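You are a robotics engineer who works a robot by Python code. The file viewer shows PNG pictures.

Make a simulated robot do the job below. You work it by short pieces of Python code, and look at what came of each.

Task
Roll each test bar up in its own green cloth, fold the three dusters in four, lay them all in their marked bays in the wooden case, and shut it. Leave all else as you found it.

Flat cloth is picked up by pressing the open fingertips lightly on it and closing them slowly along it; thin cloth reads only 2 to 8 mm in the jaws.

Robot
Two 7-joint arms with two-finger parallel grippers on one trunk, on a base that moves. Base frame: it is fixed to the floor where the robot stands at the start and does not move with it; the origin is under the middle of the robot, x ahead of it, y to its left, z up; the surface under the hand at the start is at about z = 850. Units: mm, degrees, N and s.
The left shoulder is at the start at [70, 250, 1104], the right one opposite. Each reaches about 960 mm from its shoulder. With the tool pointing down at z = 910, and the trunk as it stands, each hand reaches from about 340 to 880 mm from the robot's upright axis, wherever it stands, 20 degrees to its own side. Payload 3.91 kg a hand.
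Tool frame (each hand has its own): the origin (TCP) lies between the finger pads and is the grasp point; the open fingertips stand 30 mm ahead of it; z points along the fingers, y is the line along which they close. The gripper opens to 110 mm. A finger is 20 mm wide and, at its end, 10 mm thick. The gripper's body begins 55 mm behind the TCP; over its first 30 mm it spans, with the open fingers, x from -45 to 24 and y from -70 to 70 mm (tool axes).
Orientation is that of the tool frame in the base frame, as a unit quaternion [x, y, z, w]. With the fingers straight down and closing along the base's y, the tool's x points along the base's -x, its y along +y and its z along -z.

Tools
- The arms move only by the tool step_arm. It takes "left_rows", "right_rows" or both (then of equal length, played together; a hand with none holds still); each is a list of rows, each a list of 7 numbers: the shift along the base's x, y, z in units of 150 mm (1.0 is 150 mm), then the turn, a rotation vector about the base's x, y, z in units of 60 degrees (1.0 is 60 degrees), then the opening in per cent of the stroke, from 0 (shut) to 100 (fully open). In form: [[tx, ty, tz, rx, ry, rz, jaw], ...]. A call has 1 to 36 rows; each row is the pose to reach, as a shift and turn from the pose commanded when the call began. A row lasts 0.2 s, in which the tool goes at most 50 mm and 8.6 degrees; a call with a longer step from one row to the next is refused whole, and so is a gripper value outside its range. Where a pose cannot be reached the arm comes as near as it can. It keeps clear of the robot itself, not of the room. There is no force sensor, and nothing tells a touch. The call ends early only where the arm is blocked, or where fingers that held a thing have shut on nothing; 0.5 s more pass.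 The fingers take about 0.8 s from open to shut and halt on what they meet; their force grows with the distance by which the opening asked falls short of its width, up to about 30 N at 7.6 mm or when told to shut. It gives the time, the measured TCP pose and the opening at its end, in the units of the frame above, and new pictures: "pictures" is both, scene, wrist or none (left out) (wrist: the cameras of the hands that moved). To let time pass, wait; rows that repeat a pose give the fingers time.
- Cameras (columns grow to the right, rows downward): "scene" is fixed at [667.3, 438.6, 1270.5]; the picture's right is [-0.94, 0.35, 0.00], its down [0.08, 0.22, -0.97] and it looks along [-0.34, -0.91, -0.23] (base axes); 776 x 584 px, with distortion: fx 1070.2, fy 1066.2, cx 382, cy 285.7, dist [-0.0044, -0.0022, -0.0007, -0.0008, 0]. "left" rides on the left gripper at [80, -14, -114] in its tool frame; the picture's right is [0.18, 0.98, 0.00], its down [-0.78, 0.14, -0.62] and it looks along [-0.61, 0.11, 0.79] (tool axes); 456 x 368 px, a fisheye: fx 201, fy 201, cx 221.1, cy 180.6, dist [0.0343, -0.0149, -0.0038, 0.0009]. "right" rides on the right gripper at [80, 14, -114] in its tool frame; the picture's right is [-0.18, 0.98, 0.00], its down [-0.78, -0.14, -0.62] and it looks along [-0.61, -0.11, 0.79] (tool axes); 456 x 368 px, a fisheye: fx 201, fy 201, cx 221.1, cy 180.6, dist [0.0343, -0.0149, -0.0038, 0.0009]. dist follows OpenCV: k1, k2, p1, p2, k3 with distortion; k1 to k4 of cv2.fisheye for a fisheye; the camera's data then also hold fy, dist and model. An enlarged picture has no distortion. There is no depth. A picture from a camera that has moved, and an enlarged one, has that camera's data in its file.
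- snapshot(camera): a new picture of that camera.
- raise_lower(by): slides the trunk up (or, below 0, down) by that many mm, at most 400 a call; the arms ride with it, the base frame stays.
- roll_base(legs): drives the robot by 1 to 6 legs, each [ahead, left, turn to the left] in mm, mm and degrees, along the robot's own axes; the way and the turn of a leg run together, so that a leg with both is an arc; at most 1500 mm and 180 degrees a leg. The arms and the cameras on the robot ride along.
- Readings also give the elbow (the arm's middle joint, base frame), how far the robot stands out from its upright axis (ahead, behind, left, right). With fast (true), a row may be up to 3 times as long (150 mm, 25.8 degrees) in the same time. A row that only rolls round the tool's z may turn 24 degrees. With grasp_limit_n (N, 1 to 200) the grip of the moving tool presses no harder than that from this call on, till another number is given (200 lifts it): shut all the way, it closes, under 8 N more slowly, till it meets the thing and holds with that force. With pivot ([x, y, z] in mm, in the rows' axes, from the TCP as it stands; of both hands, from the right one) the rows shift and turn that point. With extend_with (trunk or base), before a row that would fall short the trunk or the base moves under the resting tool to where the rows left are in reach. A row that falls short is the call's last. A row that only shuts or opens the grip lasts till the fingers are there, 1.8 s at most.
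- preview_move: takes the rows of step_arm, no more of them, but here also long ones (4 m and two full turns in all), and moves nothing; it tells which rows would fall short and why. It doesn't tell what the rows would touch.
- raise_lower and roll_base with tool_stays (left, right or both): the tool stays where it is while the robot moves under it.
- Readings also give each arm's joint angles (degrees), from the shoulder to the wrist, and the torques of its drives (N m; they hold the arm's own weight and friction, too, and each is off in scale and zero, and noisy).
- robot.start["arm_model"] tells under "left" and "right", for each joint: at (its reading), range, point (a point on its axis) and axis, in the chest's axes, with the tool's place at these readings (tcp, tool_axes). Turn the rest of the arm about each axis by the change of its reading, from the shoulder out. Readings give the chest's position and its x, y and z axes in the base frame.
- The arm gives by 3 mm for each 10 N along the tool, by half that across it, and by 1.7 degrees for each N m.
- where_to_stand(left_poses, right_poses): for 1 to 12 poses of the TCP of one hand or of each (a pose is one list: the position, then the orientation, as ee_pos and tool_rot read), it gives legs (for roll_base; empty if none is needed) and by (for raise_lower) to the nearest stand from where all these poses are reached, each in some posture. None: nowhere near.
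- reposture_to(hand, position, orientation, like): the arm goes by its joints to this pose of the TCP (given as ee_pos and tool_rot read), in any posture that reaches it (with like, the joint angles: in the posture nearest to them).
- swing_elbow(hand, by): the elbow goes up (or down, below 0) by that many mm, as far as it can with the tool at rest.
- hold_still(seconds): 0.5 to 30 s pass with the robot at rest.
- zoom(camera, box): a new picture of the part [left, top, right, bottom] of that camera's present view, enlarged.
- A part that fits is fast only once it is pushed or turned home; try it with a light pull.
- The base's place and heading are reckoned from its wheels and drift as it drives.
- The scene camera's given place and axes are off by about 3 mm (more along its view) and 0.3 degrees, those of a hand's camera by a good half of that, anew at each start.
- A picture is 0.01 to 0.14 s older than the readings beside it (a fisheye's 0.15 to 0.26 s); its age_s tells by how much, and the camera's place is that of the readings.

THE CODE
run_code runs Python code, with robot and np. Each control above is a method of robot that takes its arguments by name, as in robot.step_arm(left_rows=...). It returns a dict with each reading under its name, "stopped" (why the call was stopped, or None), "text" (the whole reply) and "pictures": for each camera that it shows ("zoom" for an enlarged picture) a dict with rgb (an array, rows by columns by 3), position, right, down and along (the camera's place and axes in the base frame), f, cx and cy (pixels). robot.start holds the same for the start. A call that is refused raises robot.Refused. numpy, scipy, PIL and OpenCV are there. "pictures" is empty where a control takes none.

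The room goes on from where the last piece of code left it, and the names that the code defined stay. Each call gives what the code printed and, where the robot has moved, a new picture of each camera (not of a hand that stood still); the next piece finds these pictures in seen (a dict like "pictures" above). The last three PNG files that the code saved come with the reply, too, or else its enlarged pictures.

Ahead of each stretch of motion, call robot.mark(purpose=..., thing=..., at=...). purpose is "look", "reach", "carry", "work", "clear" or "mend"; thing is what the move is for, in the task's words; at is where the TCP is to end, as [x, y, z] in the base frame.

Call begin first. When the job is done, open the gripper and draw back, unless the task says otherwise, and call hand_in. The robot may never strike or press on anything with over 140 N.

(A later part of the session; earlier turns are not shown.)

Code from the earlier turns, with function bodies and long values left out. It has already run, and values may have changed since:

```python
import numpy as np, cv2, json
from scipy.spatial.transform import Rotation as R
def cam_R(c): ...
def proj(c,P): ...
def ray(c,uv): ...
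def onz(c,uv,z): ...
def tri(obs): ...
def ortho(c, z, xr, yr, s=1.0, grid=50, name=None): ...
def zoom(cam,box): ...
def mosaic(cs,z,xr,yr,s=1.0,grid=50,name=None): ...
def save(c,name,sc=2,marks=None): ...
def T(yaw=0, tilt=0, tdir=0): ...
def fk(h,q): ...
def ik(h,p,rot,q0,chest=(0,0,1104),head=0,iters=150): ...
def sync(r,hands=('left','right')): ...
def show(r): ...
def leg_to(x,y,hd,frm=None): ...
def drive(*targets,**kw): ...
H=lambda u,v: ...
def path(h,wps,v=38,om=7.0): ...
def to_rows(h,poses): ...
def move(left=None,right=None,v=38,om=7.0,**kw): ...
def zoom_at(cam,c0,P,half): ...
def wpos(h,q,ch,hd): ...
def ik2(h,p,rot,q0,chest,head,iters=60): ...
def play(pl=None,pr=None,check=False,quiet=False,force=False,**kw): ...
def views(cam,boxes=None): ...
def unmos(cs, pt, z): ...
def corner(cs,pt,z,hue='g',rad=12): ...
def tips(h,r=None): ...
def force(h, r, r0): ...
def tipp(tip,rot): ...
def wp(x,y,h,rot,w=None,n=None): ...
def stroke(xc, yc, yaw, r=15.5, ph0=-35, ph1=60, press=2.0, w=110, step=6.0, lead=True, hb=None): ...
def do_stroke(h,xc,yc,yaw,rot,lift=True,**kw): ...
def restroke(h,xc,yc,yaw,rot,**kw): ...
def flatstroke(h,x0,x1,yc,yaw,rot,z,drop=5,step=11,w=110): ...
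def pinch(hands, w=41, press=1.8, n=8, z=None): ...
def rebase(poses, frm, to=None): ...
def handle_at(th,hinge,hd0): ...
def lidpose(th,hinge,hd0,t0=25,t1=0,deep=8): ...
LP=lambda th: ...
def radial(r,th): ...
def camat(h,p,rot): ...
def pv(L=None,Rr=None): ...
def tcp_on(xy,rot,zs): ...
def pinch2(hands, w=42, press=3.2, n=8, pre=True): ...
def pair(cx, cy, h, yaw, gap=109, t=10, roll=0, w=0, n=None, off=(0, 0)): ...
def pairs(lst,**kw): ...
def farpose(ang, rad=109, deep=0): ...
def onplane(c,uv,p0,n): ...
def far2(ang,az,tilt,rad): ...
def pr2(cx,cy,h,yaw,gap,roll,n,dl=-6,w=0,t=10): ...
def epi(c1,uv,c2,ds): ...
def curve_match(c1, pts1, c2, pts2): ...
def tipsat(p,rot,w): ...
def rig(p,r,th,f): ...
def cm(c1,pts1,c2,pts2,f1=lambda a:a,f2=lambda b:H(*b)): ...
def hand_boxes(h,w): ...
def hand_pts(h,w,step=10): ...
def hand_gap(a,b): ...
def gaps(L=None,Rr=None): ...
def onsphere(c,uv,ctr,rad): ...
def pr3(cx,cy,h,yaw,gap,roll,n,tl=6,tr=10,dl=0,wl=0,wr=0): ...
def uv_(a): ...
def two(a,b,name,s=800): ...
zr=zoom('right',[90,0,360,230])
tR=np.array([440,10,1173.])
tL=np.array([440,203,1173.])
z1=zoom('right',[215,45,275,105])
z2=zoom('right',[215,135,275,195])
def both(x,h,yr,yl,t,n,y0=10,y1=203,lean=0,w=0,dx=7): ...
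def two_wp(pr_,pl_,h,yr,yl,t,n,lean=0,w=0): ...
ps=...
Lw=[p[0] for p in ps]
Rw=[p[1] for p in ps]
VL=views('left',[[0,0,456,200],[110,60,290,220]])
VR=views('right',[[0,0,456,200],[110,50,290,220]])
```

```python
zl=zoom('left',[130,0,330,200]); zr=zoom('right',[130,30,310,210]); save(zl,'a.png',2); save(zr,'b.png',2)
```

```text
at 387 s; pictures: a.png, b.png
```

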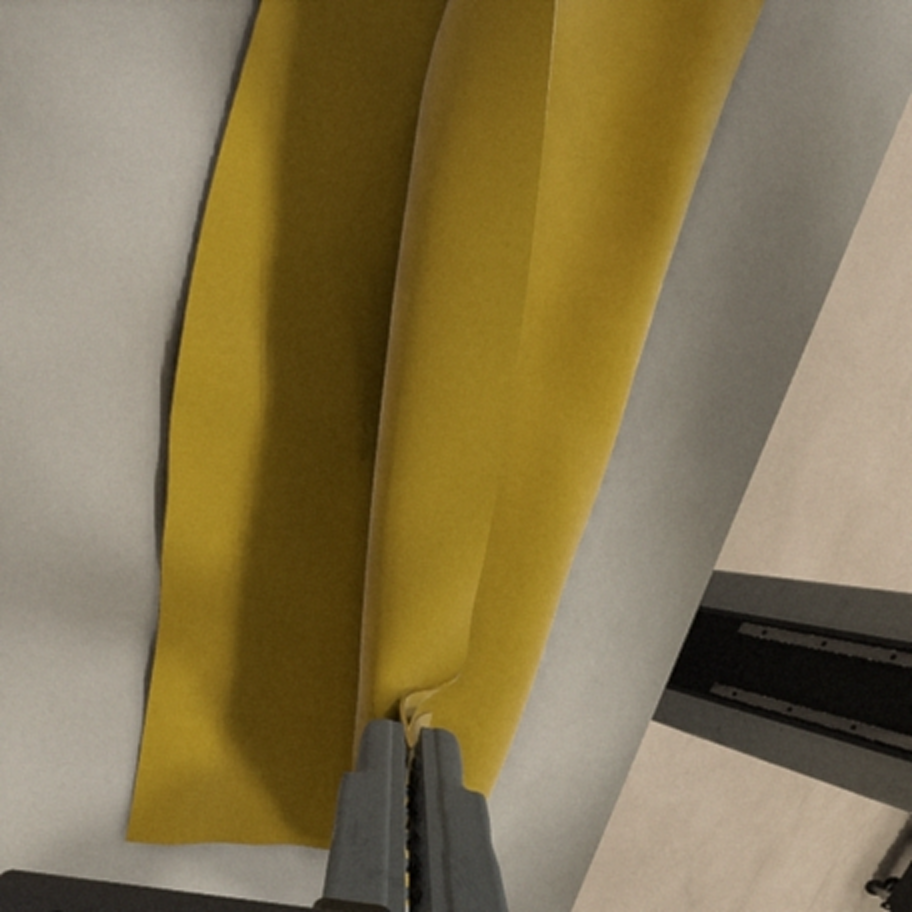

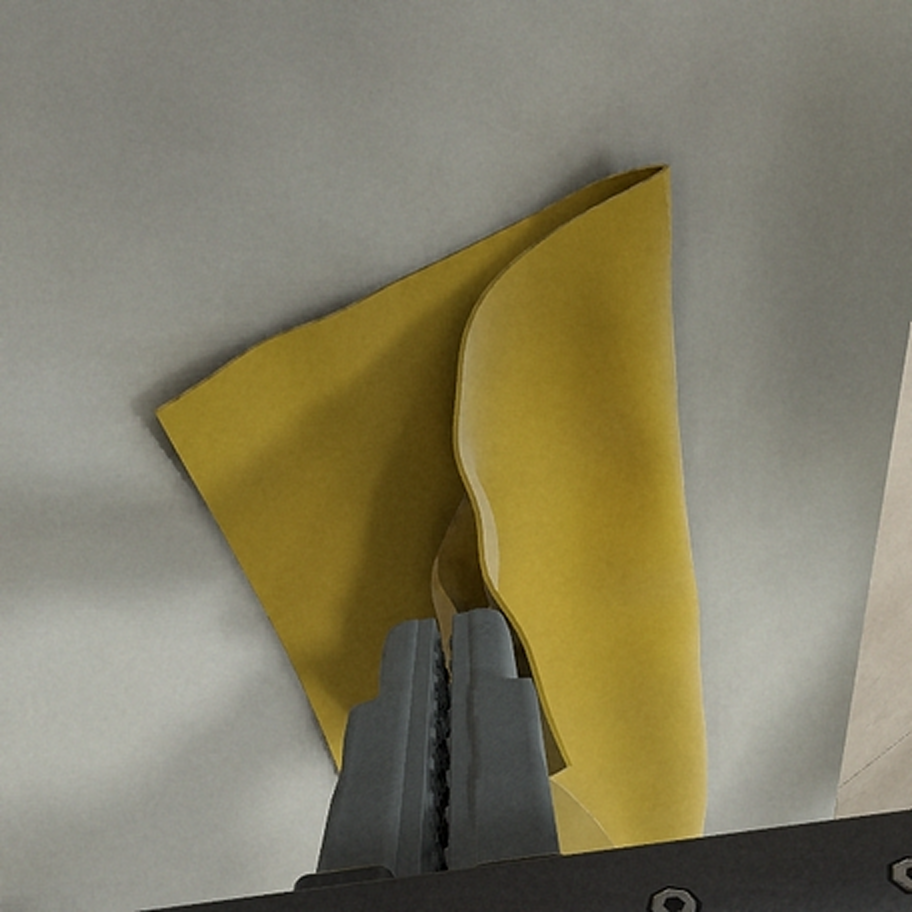

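```python
ps=[two_wp((428,55),(418,247),36,84,96,14,3,lean=-28),two_wp((432,56),(428,249),16,84,95,12,2,lean=-26),two_wp((440,56),(436,249),20,84,95,12,3,lean=-24,w=34),two_wp((478,56),(474,249),50,82,98,8,3,lean=-15,w=40)]
Lw=[p[0] for p in ps]; Rw=[p[1] for p in ps]
Lw+=[wp(490,275,135,T(135,8,200),42,6),wp(455,265,130,T(180,10,180),42,7)]
Rw+=[wp(400,110,135,T(45,5,0),42,6),wp(320,250,130,T(0,10,0),42,7)]
print(gaps(Lw,Rw))
r=move(Lw,Rw)
VL=views('left'); VR=views('right')
a=mosaic(VL,851,(230,540),(-80,370),2.0,50,'a.png'); b=mosaic(VR,851,(230,540),(-80,370),2.0,50,'b.png')
```

```text
[109, 107, 104, 100, 97, 97, 97, 97, 93, 86, 79, 80, 86, 98, 88, 80, 78, 72, 60, 58, 63, 65, 68, 72]
t 392.7 stopped None base [-107.7, 143.5, 1.3] chest z 1263.0
  left [460.6, 265.3, 1007.5] err [ 0.4  0.3 -0.5] rot err 0.3 w 41.2 q [101, 26, -115, 94, -72, 74, 60] elb [312, 564, 1323]
  right [315.2, 249.5, 1007.1] err [ 0.4 -0.5 -0.9] rot err 0.4 w 41.2 q [109, -2, -117, 110, 90, -61, 111] elb [344, -63, 1388]
at 393 s; pictures: scene, right, left, a.png, b.png
```

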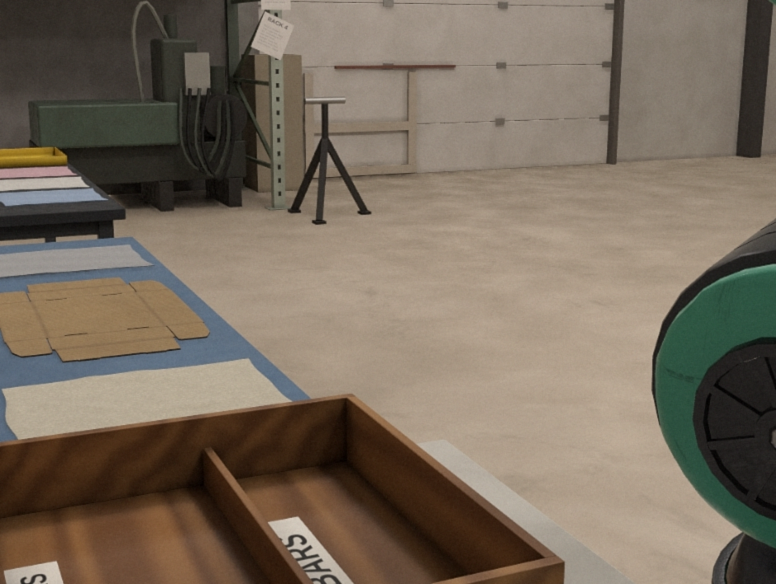

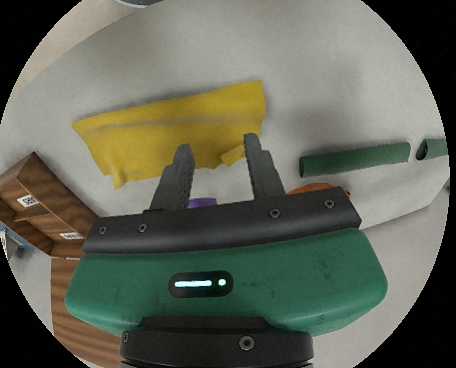

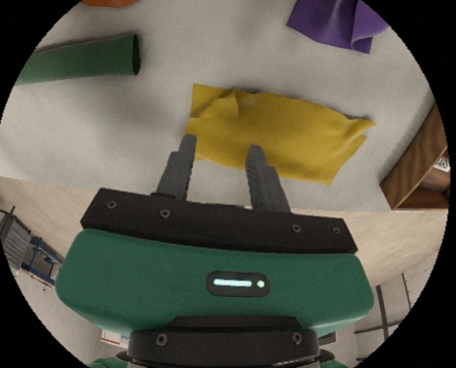

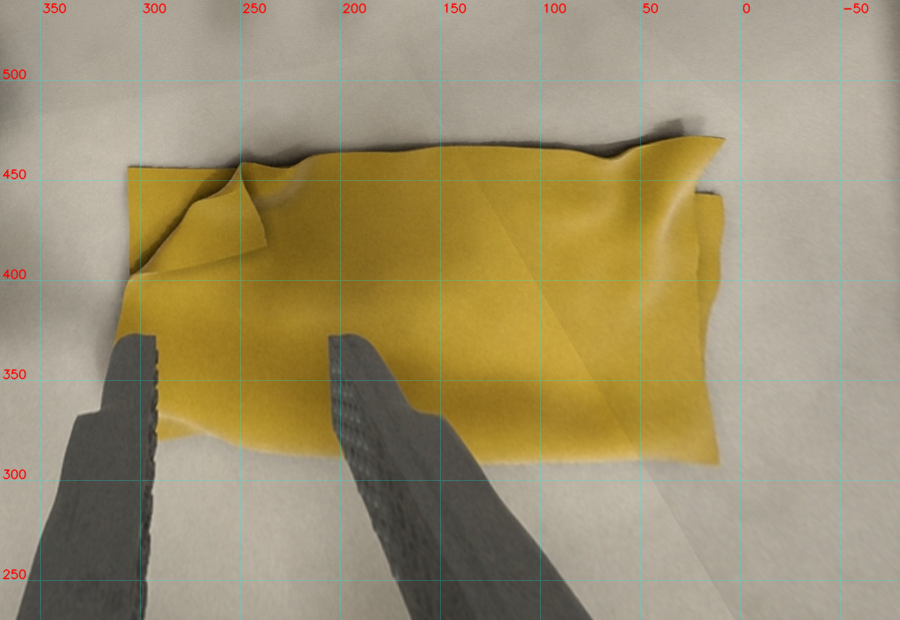

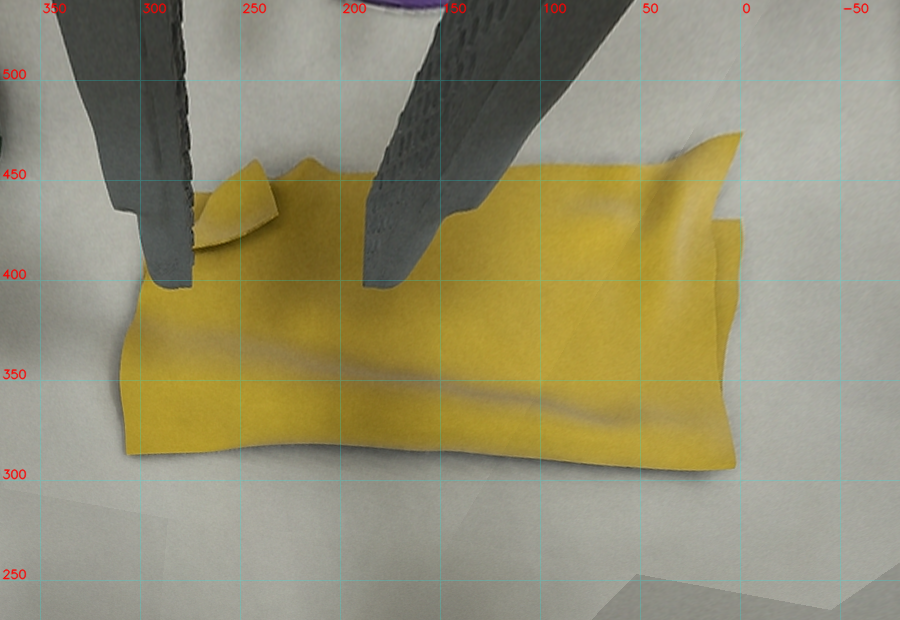

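```python
z1=zoom('left',[185,70,255,140]); z2=zoom('right',[205,120,275,190]); two(z1,z2,'a.png')
z3=zoom('left',[315,95,385,165]); z4=zoom('right',[80,130,150,200]); two(z3,z4,'b.png')
```

```text
at 393 s; pictures: a.png, b.png
```

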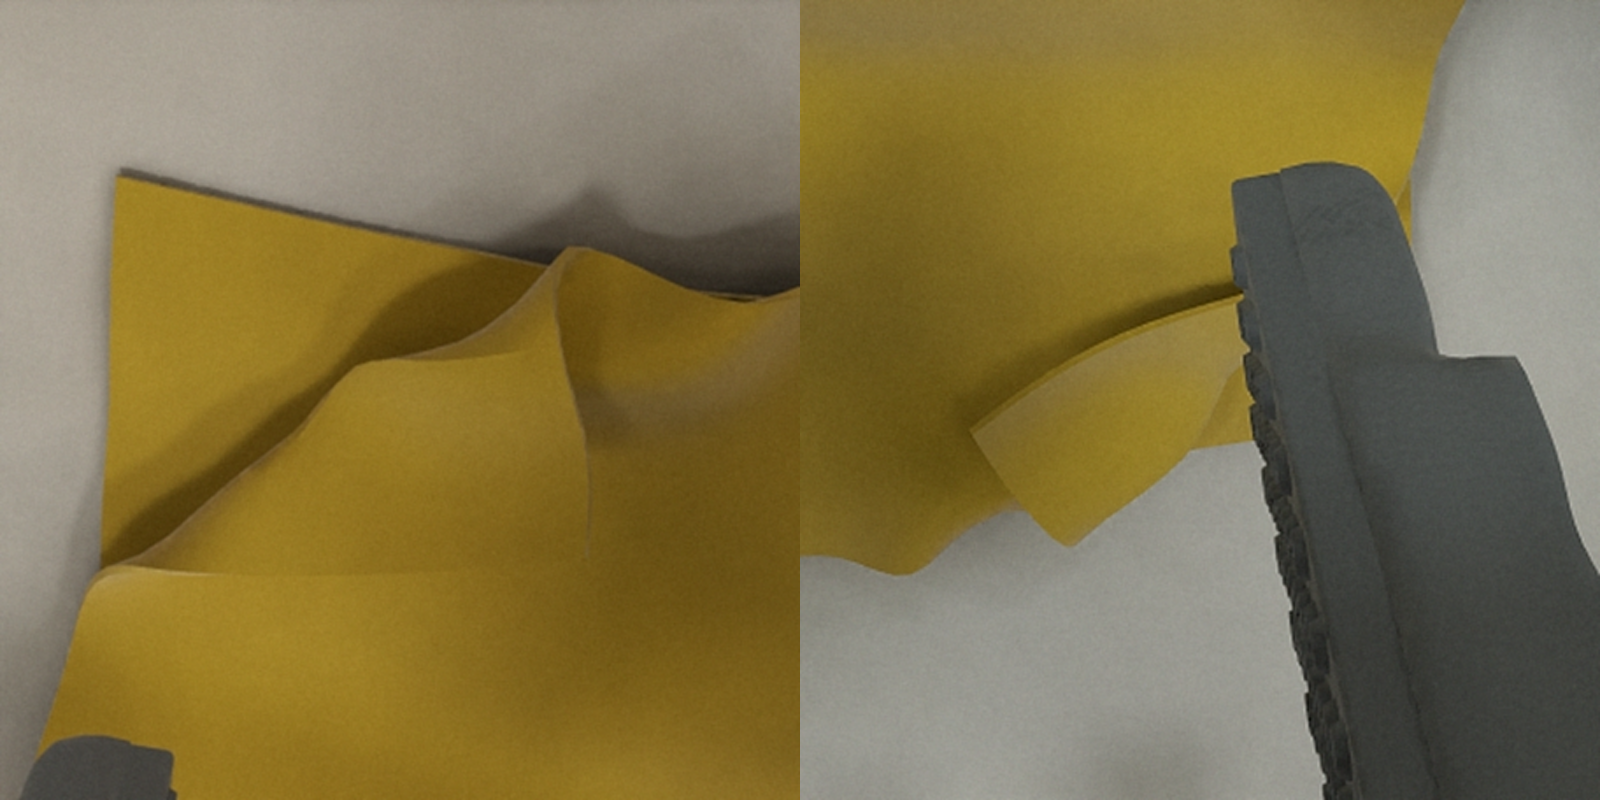

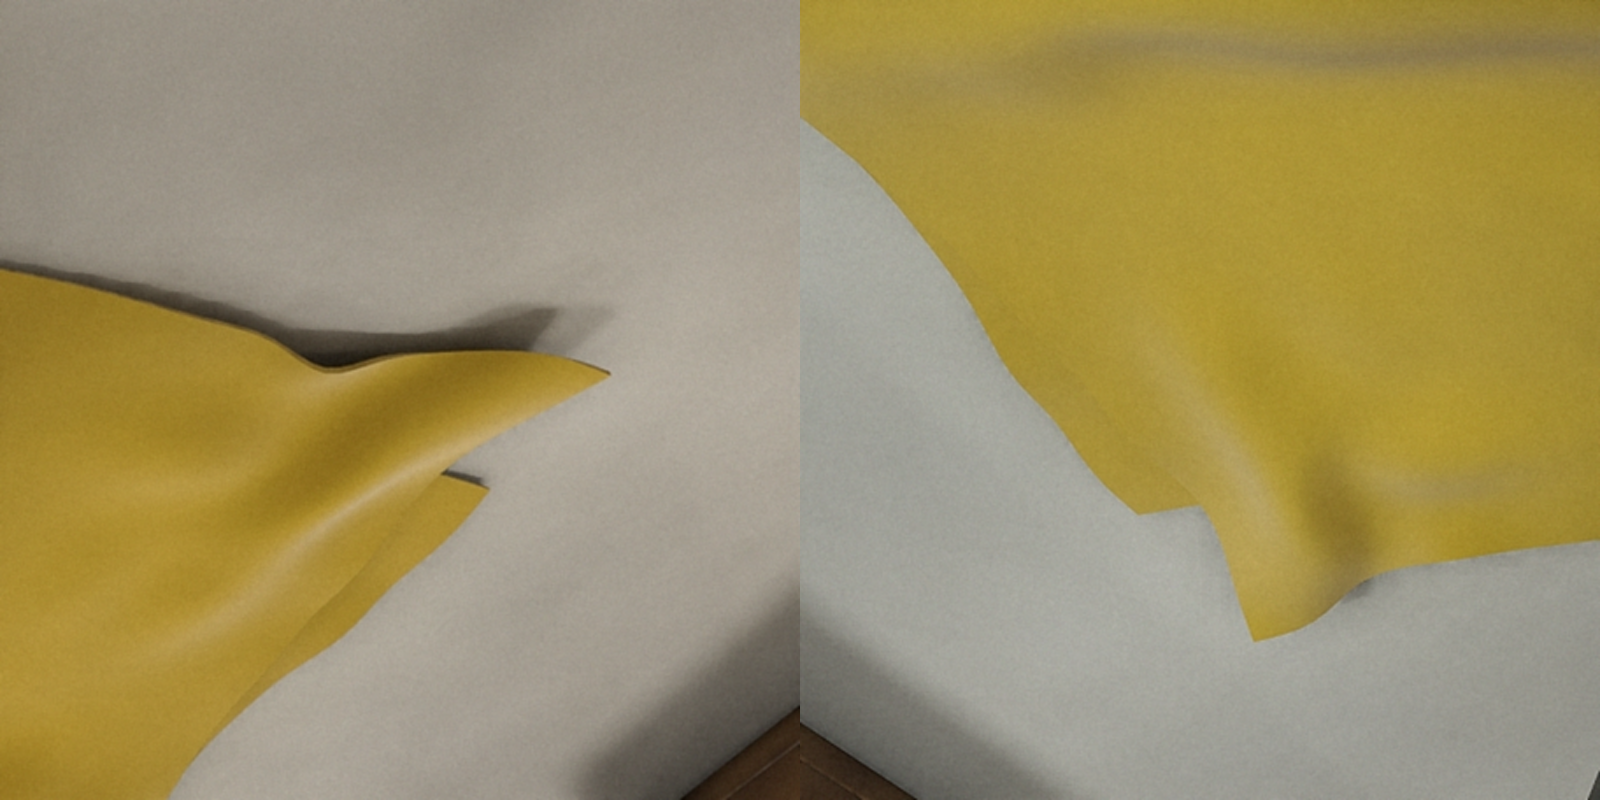

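```python
S8=lambda c,u,v:((u+.5)*c['rgb'].shape[1]/800-.5,(v+.5)*c['rgb'].shape[1]/800-.5)
print('flap tip',tri([(z1,S8(z1,590,572)),(z2,S8(z2,173,432))]))
print('fold end',tri([(z1,S8(z1,572,248)),(z2,S8(z2,272,546))]))
print('R top corner',tri([(z3,S8(z3,610,374)),(z4,S8(z4,455,640))]),'R bottom corner',tri([(z3,S8(z3,488,489)),(z4,S8(z4,340,514))]))
print('bottom corner L',onz(z1,S8(z1,118,178),850))
z5=zoom('right',[215,55,285,125]); save(z5,'a.png',2)
```

```text
flap tip (array([422.4, 235.6, 864.2]), array([2.4, 2.4]))
fold end (array([459.1, 246.1, 852.5]), array([3., 3.]))
R top corner (array([470.5,   4.7, 852.3]), array([2.8, 2.8])) R bottom corner (array([436.9,  -5.1, 841.5]), array([3., 3.]))
bottom corner L [[455.76940873 306.22763717 850.        ]]
at 393 s; pictures: a.png
```

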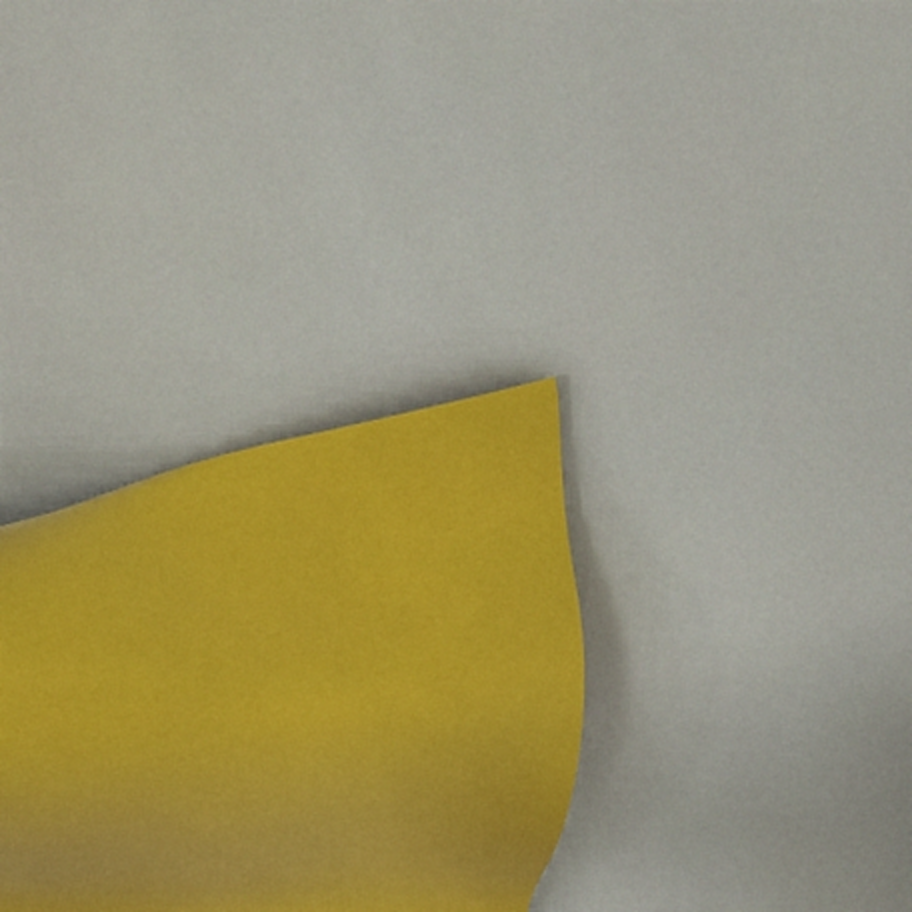

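```python
rR=T(0,10,0); rL=T(180,10,180)
PR=tcp_on((327,273),rR,850.2)
Rw=[(PR+[0,0,25],rR,44,4),(PR+[0,0,6],rR,44,2),(PR-[0,0,2],rR,44,2)]
Lw=[wp(418,196,40,T(165,10,180),42,5),wp(412,192,11,T(160,10,180),42,3),wp(430,225,10,T(160,10,180),42,3),wp(450,265,8,T(168,10,180),42,3),wp(462,292,9,T(176,10,180),42,3),wp(452,282,45,rL,42,3)]
print(gaps(Lw,Rw))
robot.mark(purpose='mend',thing='yellow duster',at=[float(v) for v in Lw[-2][0]])
r=move(Lw,Rw)
VL=views('left',[[0,0,456,200],[130,50,330,250]])
a=mosaic(VL,852,(330,530),(150,370),4.0,20,'a.png'); save(VL[2],'b.png',2)
```

```text
[64, 56, 50, 46, 44, 42, 40, 40, 40, 42, 45, 47, 51, 57, 63, 68, 71, 71, 69, 69]
t 397.3 stopped None base [-107.7, 143.5, 1.3] chest z 1262.9
  left [456.8, 282.5, 922.2] err [-0.4  0.5 -0.8] rot err 0.4 w 41.2 q [94, 26, -119, 92, -78, 68, 59] elb [315, 567, 1279]
  right [322.1, 272.6, 880.5] err [ 0.3 -0.4  1. ] rot err 0.3 w 44.1 q [94, -8, -124, 99, 77, -59, 114] elb [357, -24, 1282]
at 397 s; pictures: scene, right, left, a.png, b.png
```

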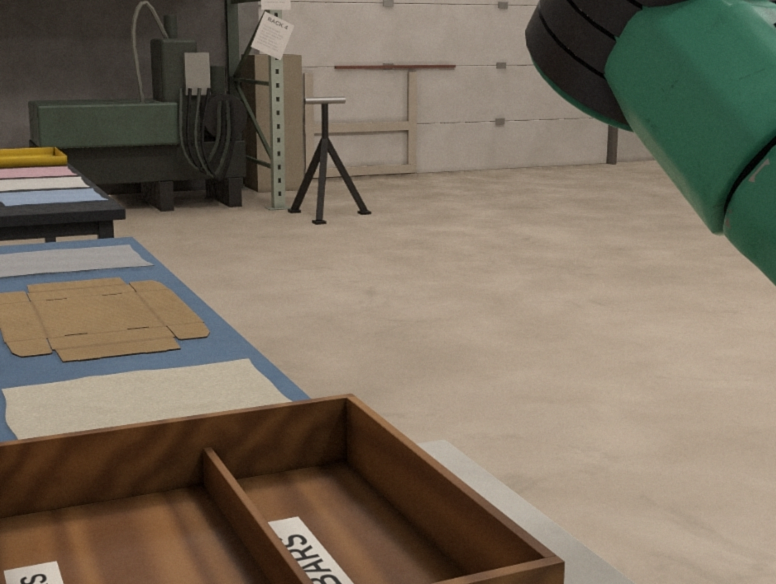

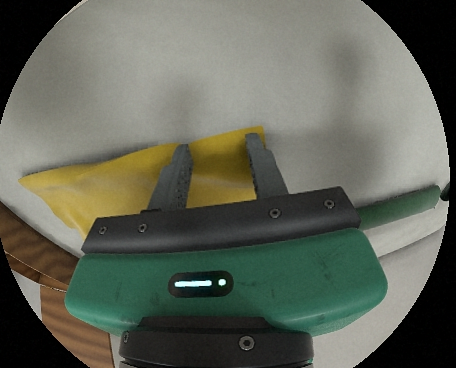

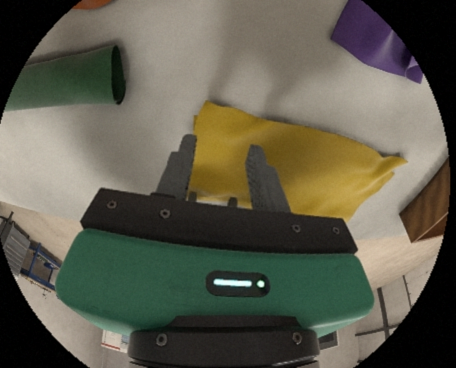

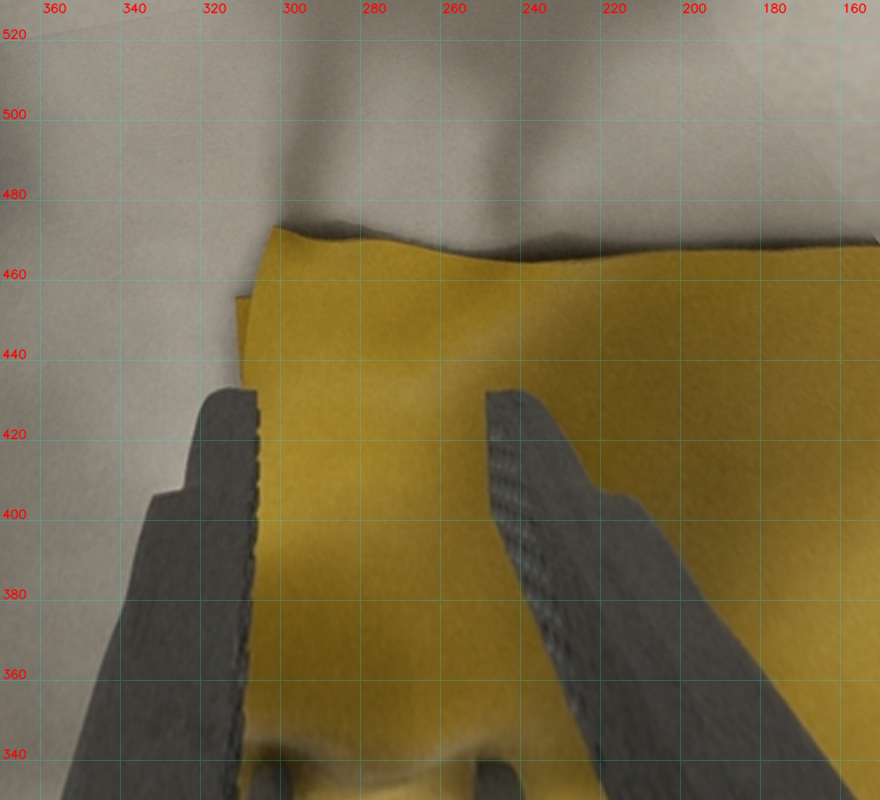

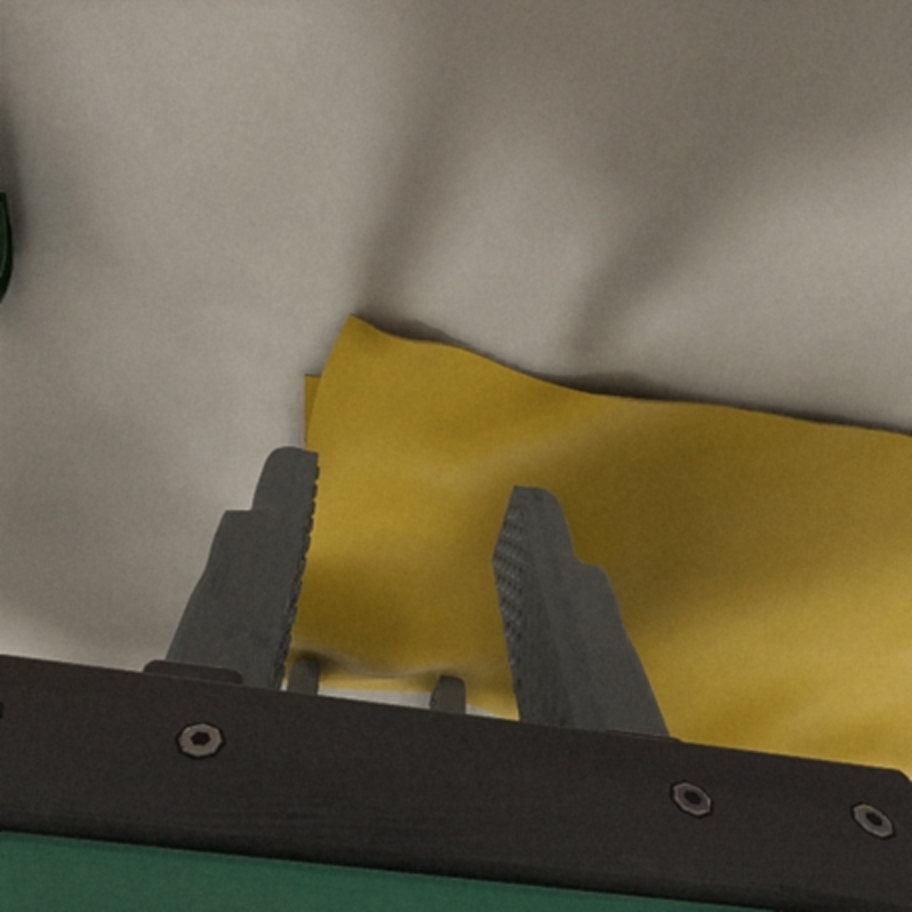

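```python
rL=T(165,10,165); PL=tcp_on((439,276),rL,849.6); PR=tcp_on((327,273),rR,850.4)
robot.mark(purpose='reach',thing='yellow duster',at=[float(v) for v in PL])
r=move([(PL+[0,0,7],rL,44,3),(PL-[0,0,3.2],rL,44,2)],[(PR-[0,0,2.5],rR,44,3),(PR-[0,0,3.6],rR,44,2)])
try:
    r=move([(None,None,40,1),(PL-[0,0,3.2]+np.r_[14*uv_(-105),0],None,0,9)],[(None,None,40,1),(PR-[0,14,3.6],None,0,9)])
except RuntimeError as e: print(e)
save(zoom('left',[160,70,300,210]),'a.png',2)
```

```text
t 398.5 stopped None base [-107.7, 143.5, 1.3] chest z 1263.4
  left [444.1, 274.4, 879.4] err [ 0.1 -0.3  1.7] rot err 0.3 w 44.3 q [90, 24, -120, 91, -82, 66, 47] elb [323, 550, 1253]
  right [321.6, 272.9, 880.5] err [-0.2 -0.1  2.4] rot err 0.4 w 44.1 q [94, -8, -124, 99, 77, -59, 114] elb [357, -23, 1281]
t 401.3 stopped None base [-107.7, 143.5, 1.3] chest z 1263.2
  left [440.9, 261.4, 879.5] err [0.5 0.3 1.8] rot err 0.3 w 8.6 q [90, 23, -119, 91, -82, 67, 48] elb [326, 541, 1252]
  right [321.7, 260.1, 880.8] err [-0.1  1.1  2.7] rot err 0.3 w 2.3 q [94, -6, -124, 101, 76, -58, 114] elb [359, -36, 1283]
at 401 s; pictures: scene, right, left, a.png
```

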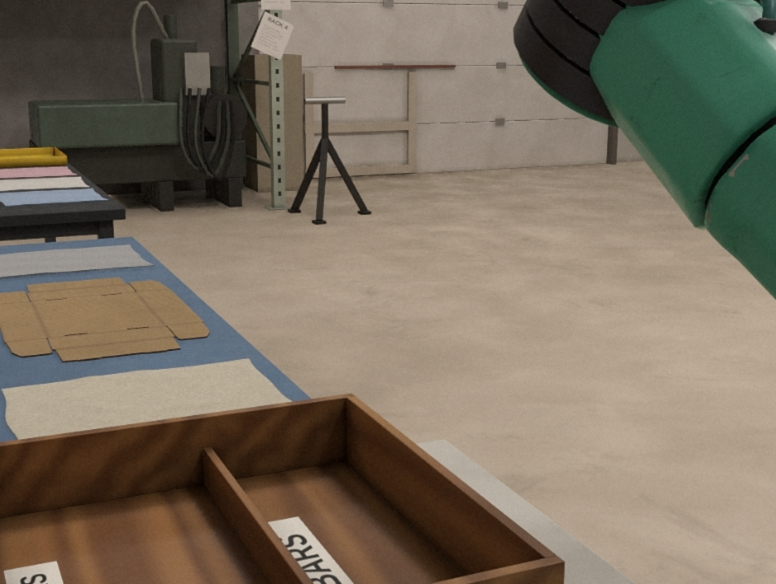

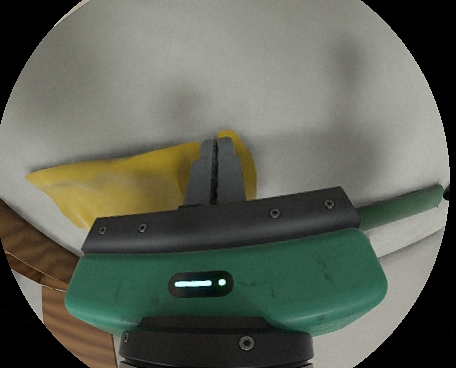

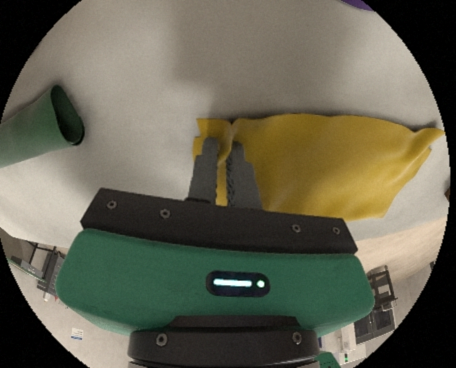

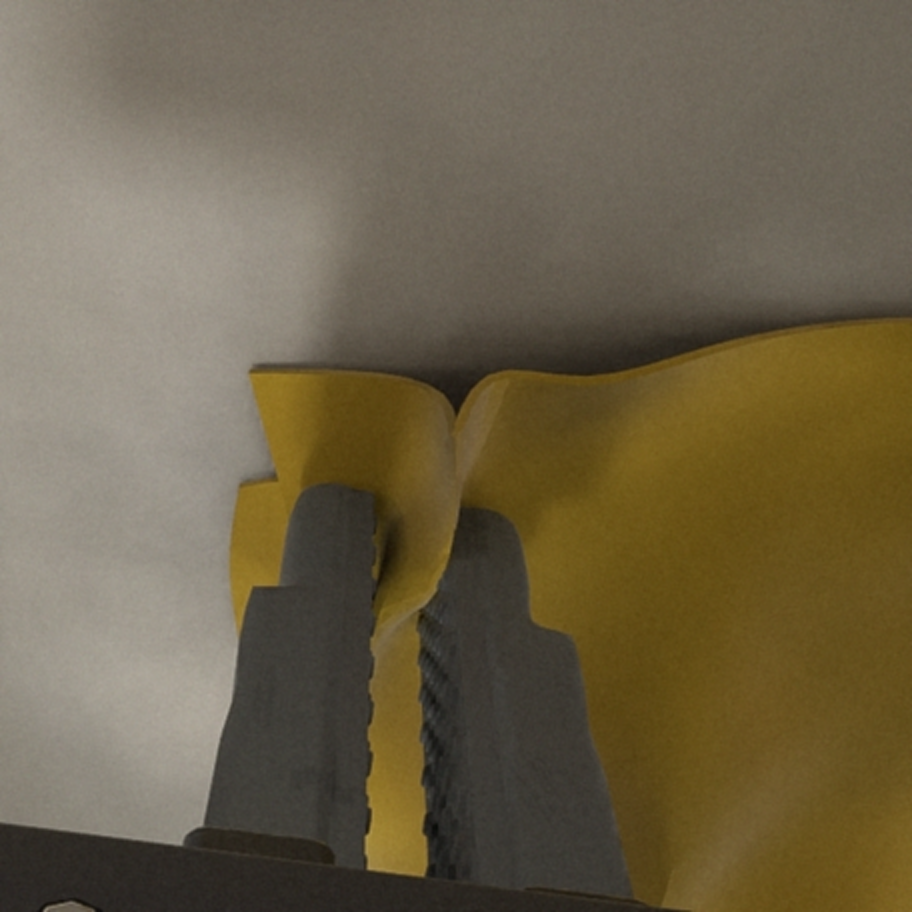

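```python
Lw=[wp(434,252,45,T(170,10,172),0,4)]; Rw=[wp(328,250,46,T(0,10,0),0,4)]
robot.mark(purpose='work',thing='yellow duster',at=[330.,60.,895.])
r=move(Lw,Rw)
save(zoom('left',[150,50,320,220]),'a.png',2); save(zoom('right',[120,60,290,230]),'b.png',2)
```

```text
t 402.6 stopped None base [-107.7, 143.5, 1.3] chest z 1262.5
  left [439.1, 251.8, 922.1] err [-0.1  0.5 -0.9] rot err 0.2 w 7.2 q [93, 24, -117, 94, -79, 69, 54] elb [324, 547, 1275]
  right [323.0, 249.2, 923.5] err [ 0.2 -0.8 -0.5] rot err 0.2 w 2.3 q [99, -4, -122, 105, 80, -60, 113] elb [359, -52, 1317]
at 403 s; pictures: scene, right, left, a.png, b.png
```

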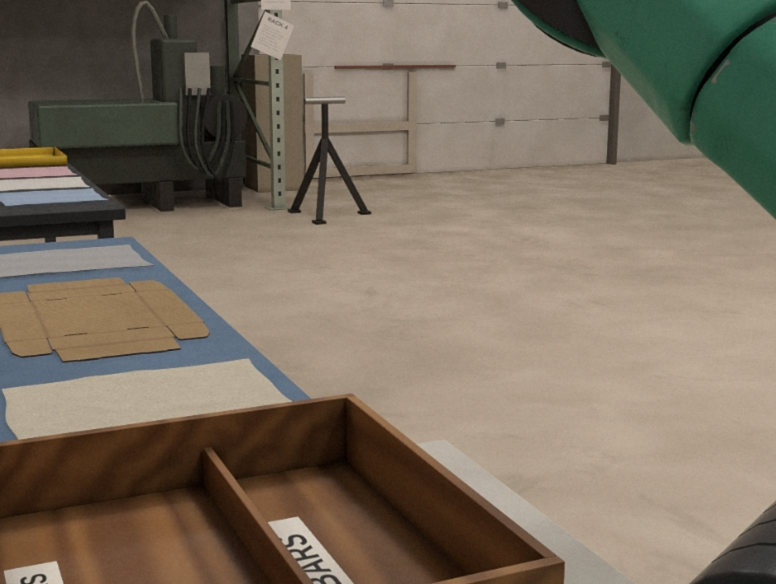

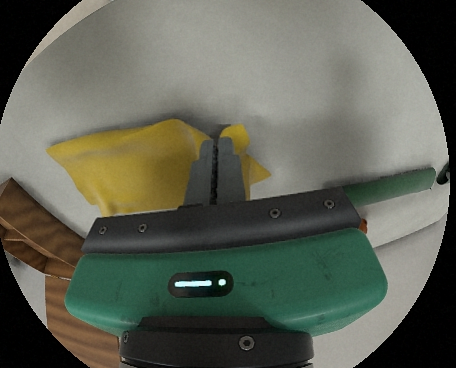

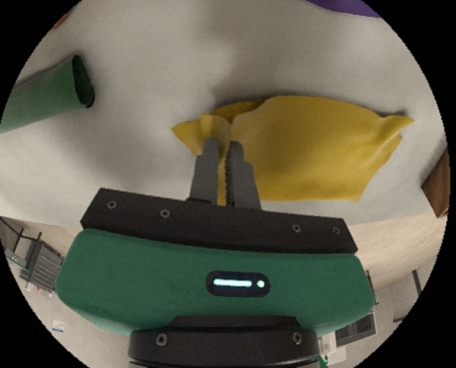

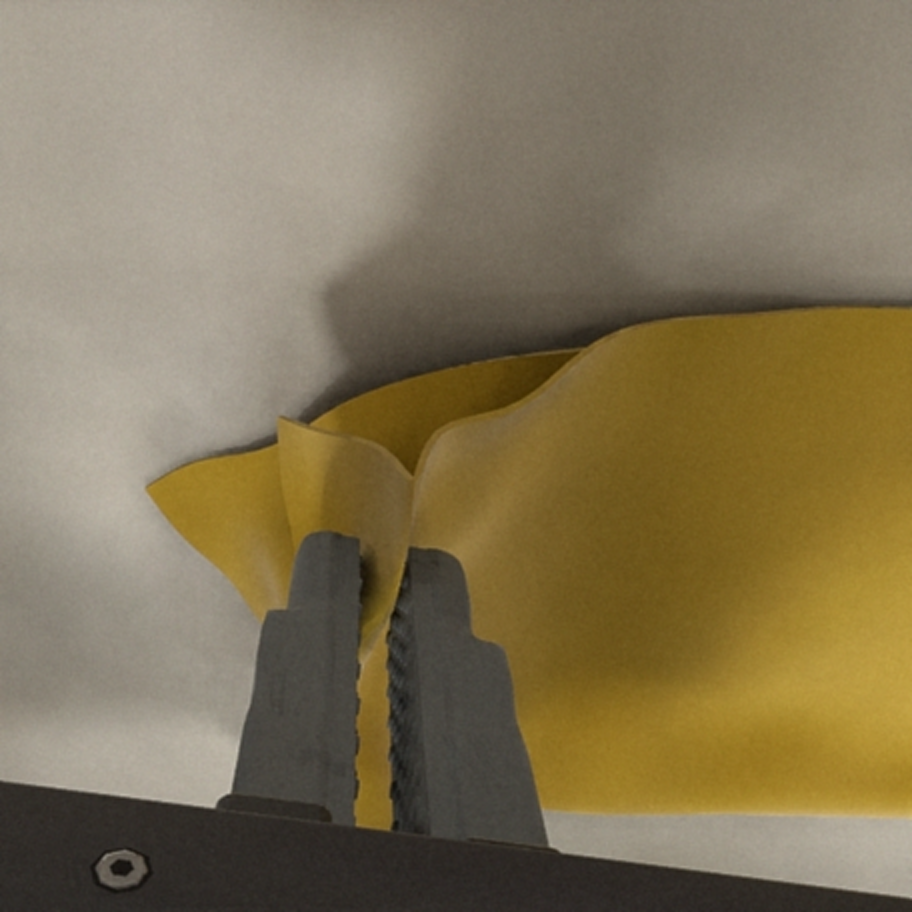

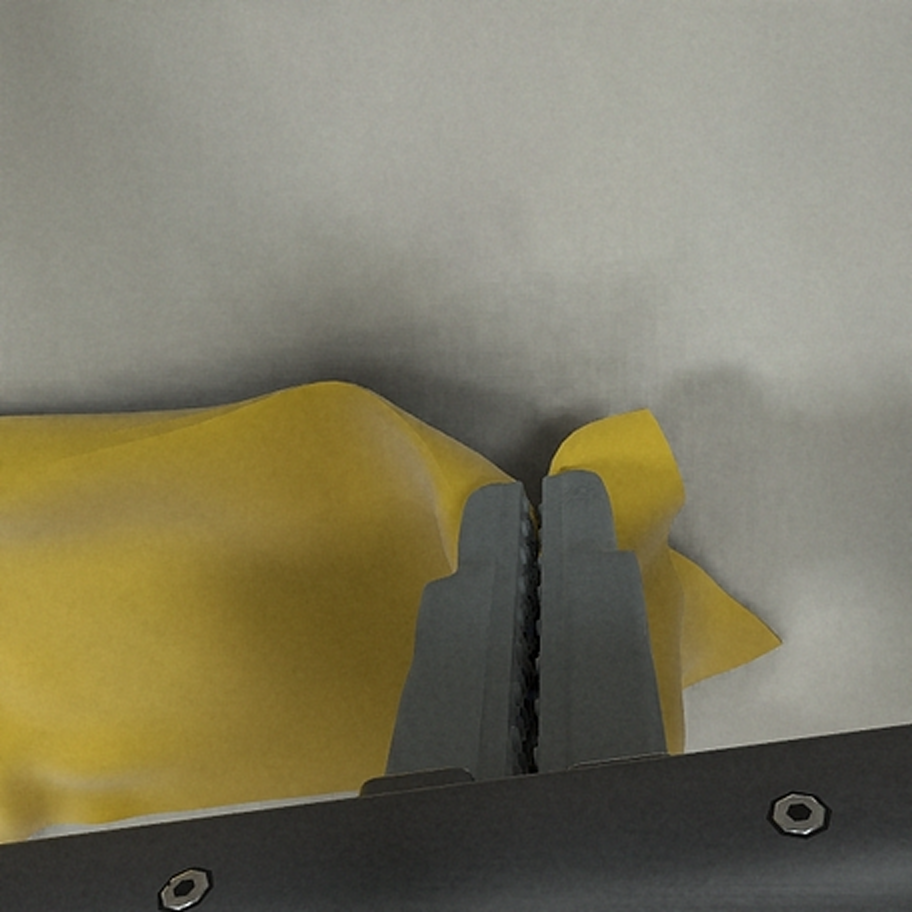

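```python
def fb(y,h,roll,n,xr=328,xl=434,yl=172,dy=2,w=0,wr=None):
    Q=R.from_euler('x',roll,degrees=True)
    return wp(xl,y+dy,h,Q*T(yl,10,yl),w,n),wp(xr,y,h+1,Q*T(0,10,0),w if wr is None else wr,n)
ps=[fb(212,105,0,3),fb(152,130,12,3,yl=176),fb(92,98,26,4,xr=326,xl=432,yl=180)]
Lw=[p[0] for p in ps]; Rw=[p[1] for p in ps]; print(gaps(Lw,Rw))
r=move(Lw,Rw)
VL=views('left',[[0,0,456,200],[110,50,330,230]]); VR=views('right',[[0,0,456,200],[110,50,330,230]])
a=mosaic(VL,851,(230,540),(-80,370),2.0,50,'a.png'); b=mosaic(VR,851,(230,540),(-80,370),2.0,50,'b.png'); two(VL[2],VR[2],'c.png')
```

```text
[40, 40, 40, 40, 41, 42, 42, 42, 43, 43]
t 405.9 stopped None base [-107.7, 143.5, 1.2] chest z 1262.7
  left [438.1, 80.5, 972.3] err [ 0.9 -0.5 -0.8] rot err 0.4 w 7.4 q [97, -10, -120, 69, -70, 92, 74] elb [344, 314, 1299]
  right [321.3, 78.2, 974.2] err [ 0.5 -0.8  0.1] rot err 0.2 w 2.1 q [101, 38, -124, 131, 58, -40, 109] elb [291, -333, 1312]
at 406 s; pictures: scene, right, left, a.png, b.png, c.png
```

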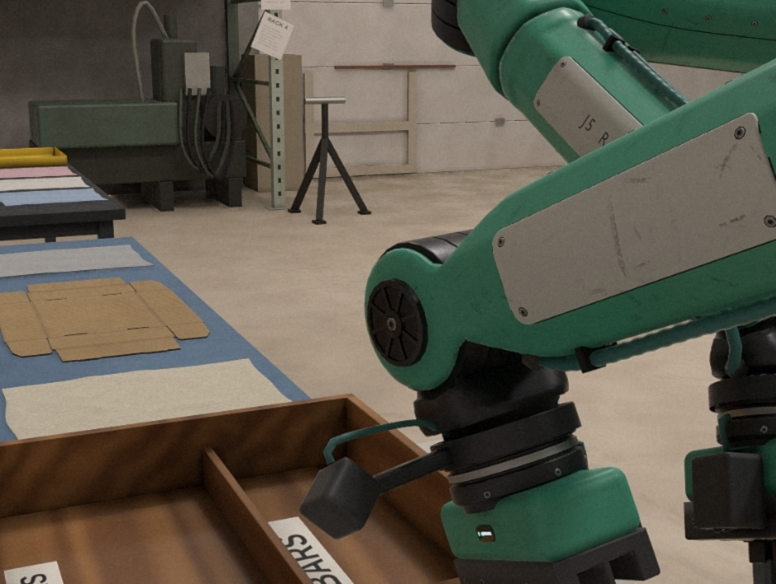

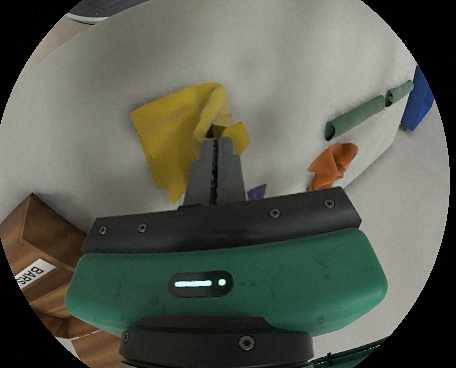

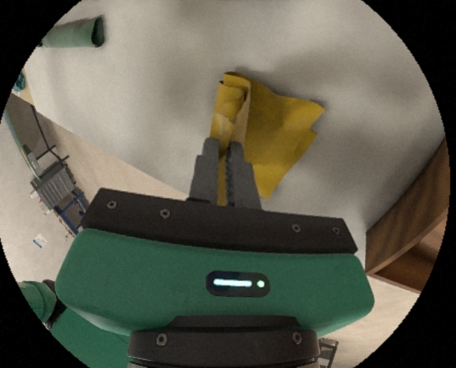

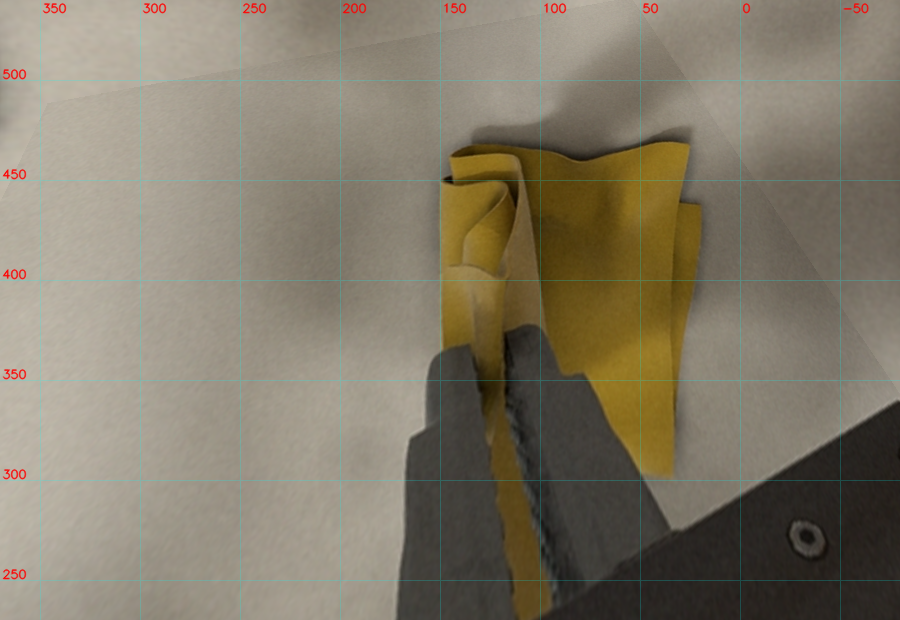

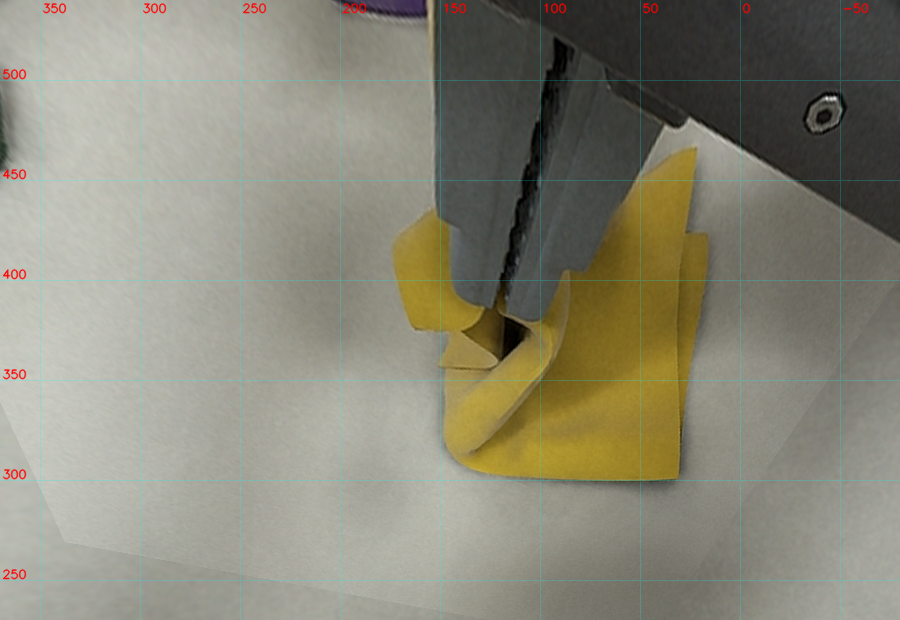

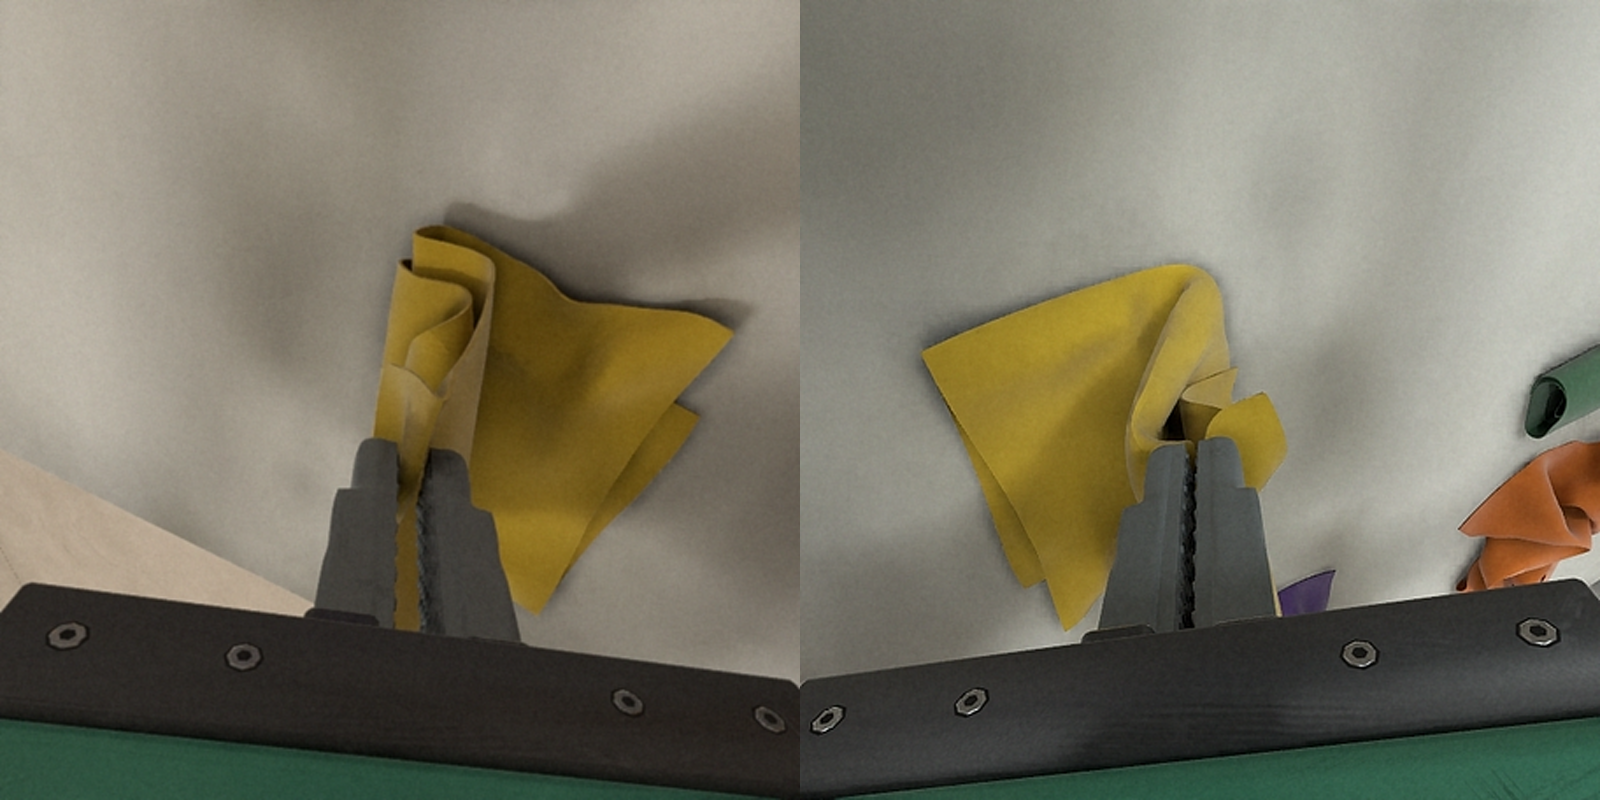

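```python
ps=[fb(135,122,14,3,xr=324,xl=430,yl=180),fb(184,110,4,3,xr=324,xl=430,yl=180),fb(150,104,16,3,xr=324,xl=429,yl=180),fb(104,66,30,4,xr=323,xl=428,yl=180)]
Lw=[p[0] for p in ps]; Rw=[p[1] for p in ps]
r=move(Lw,Rw)
VL=views('left',[[0,0,456,200],[130,50,350,230]]); VR=views('right',[[0,0,456,200],[100,50,320,230]])
a=mosaic(VL,851,(230,540),(-40,260),2.6,50,'a.png'); b=mosaic(VR,851,(230,540),(-40,260),2.6,50,'b.png'); two(VL[2],VR[2],'c.png')
```

```text
t 409.0 stopped None base [-107.7, 143.5, 1.3] chest z 1263.2
  left [433.1, 90.6, 938.8] err [-0.1 -0.6 -1.3] rot err 0.2 w 7.6 q [93, -12, -122, 67, -72, 93, 75] elb [343, 305, 1276]
  right [318.0, 88.3, 940.8] err [ 0.2 -0.9 -0.3] rot err 0.3 w 2.1 q [94, 38, -125, 129, 48, -37, 114] elb [295, -332, 1275]
at 409 s; pictures: scene, right, left, a.png, b.png, c.png
```

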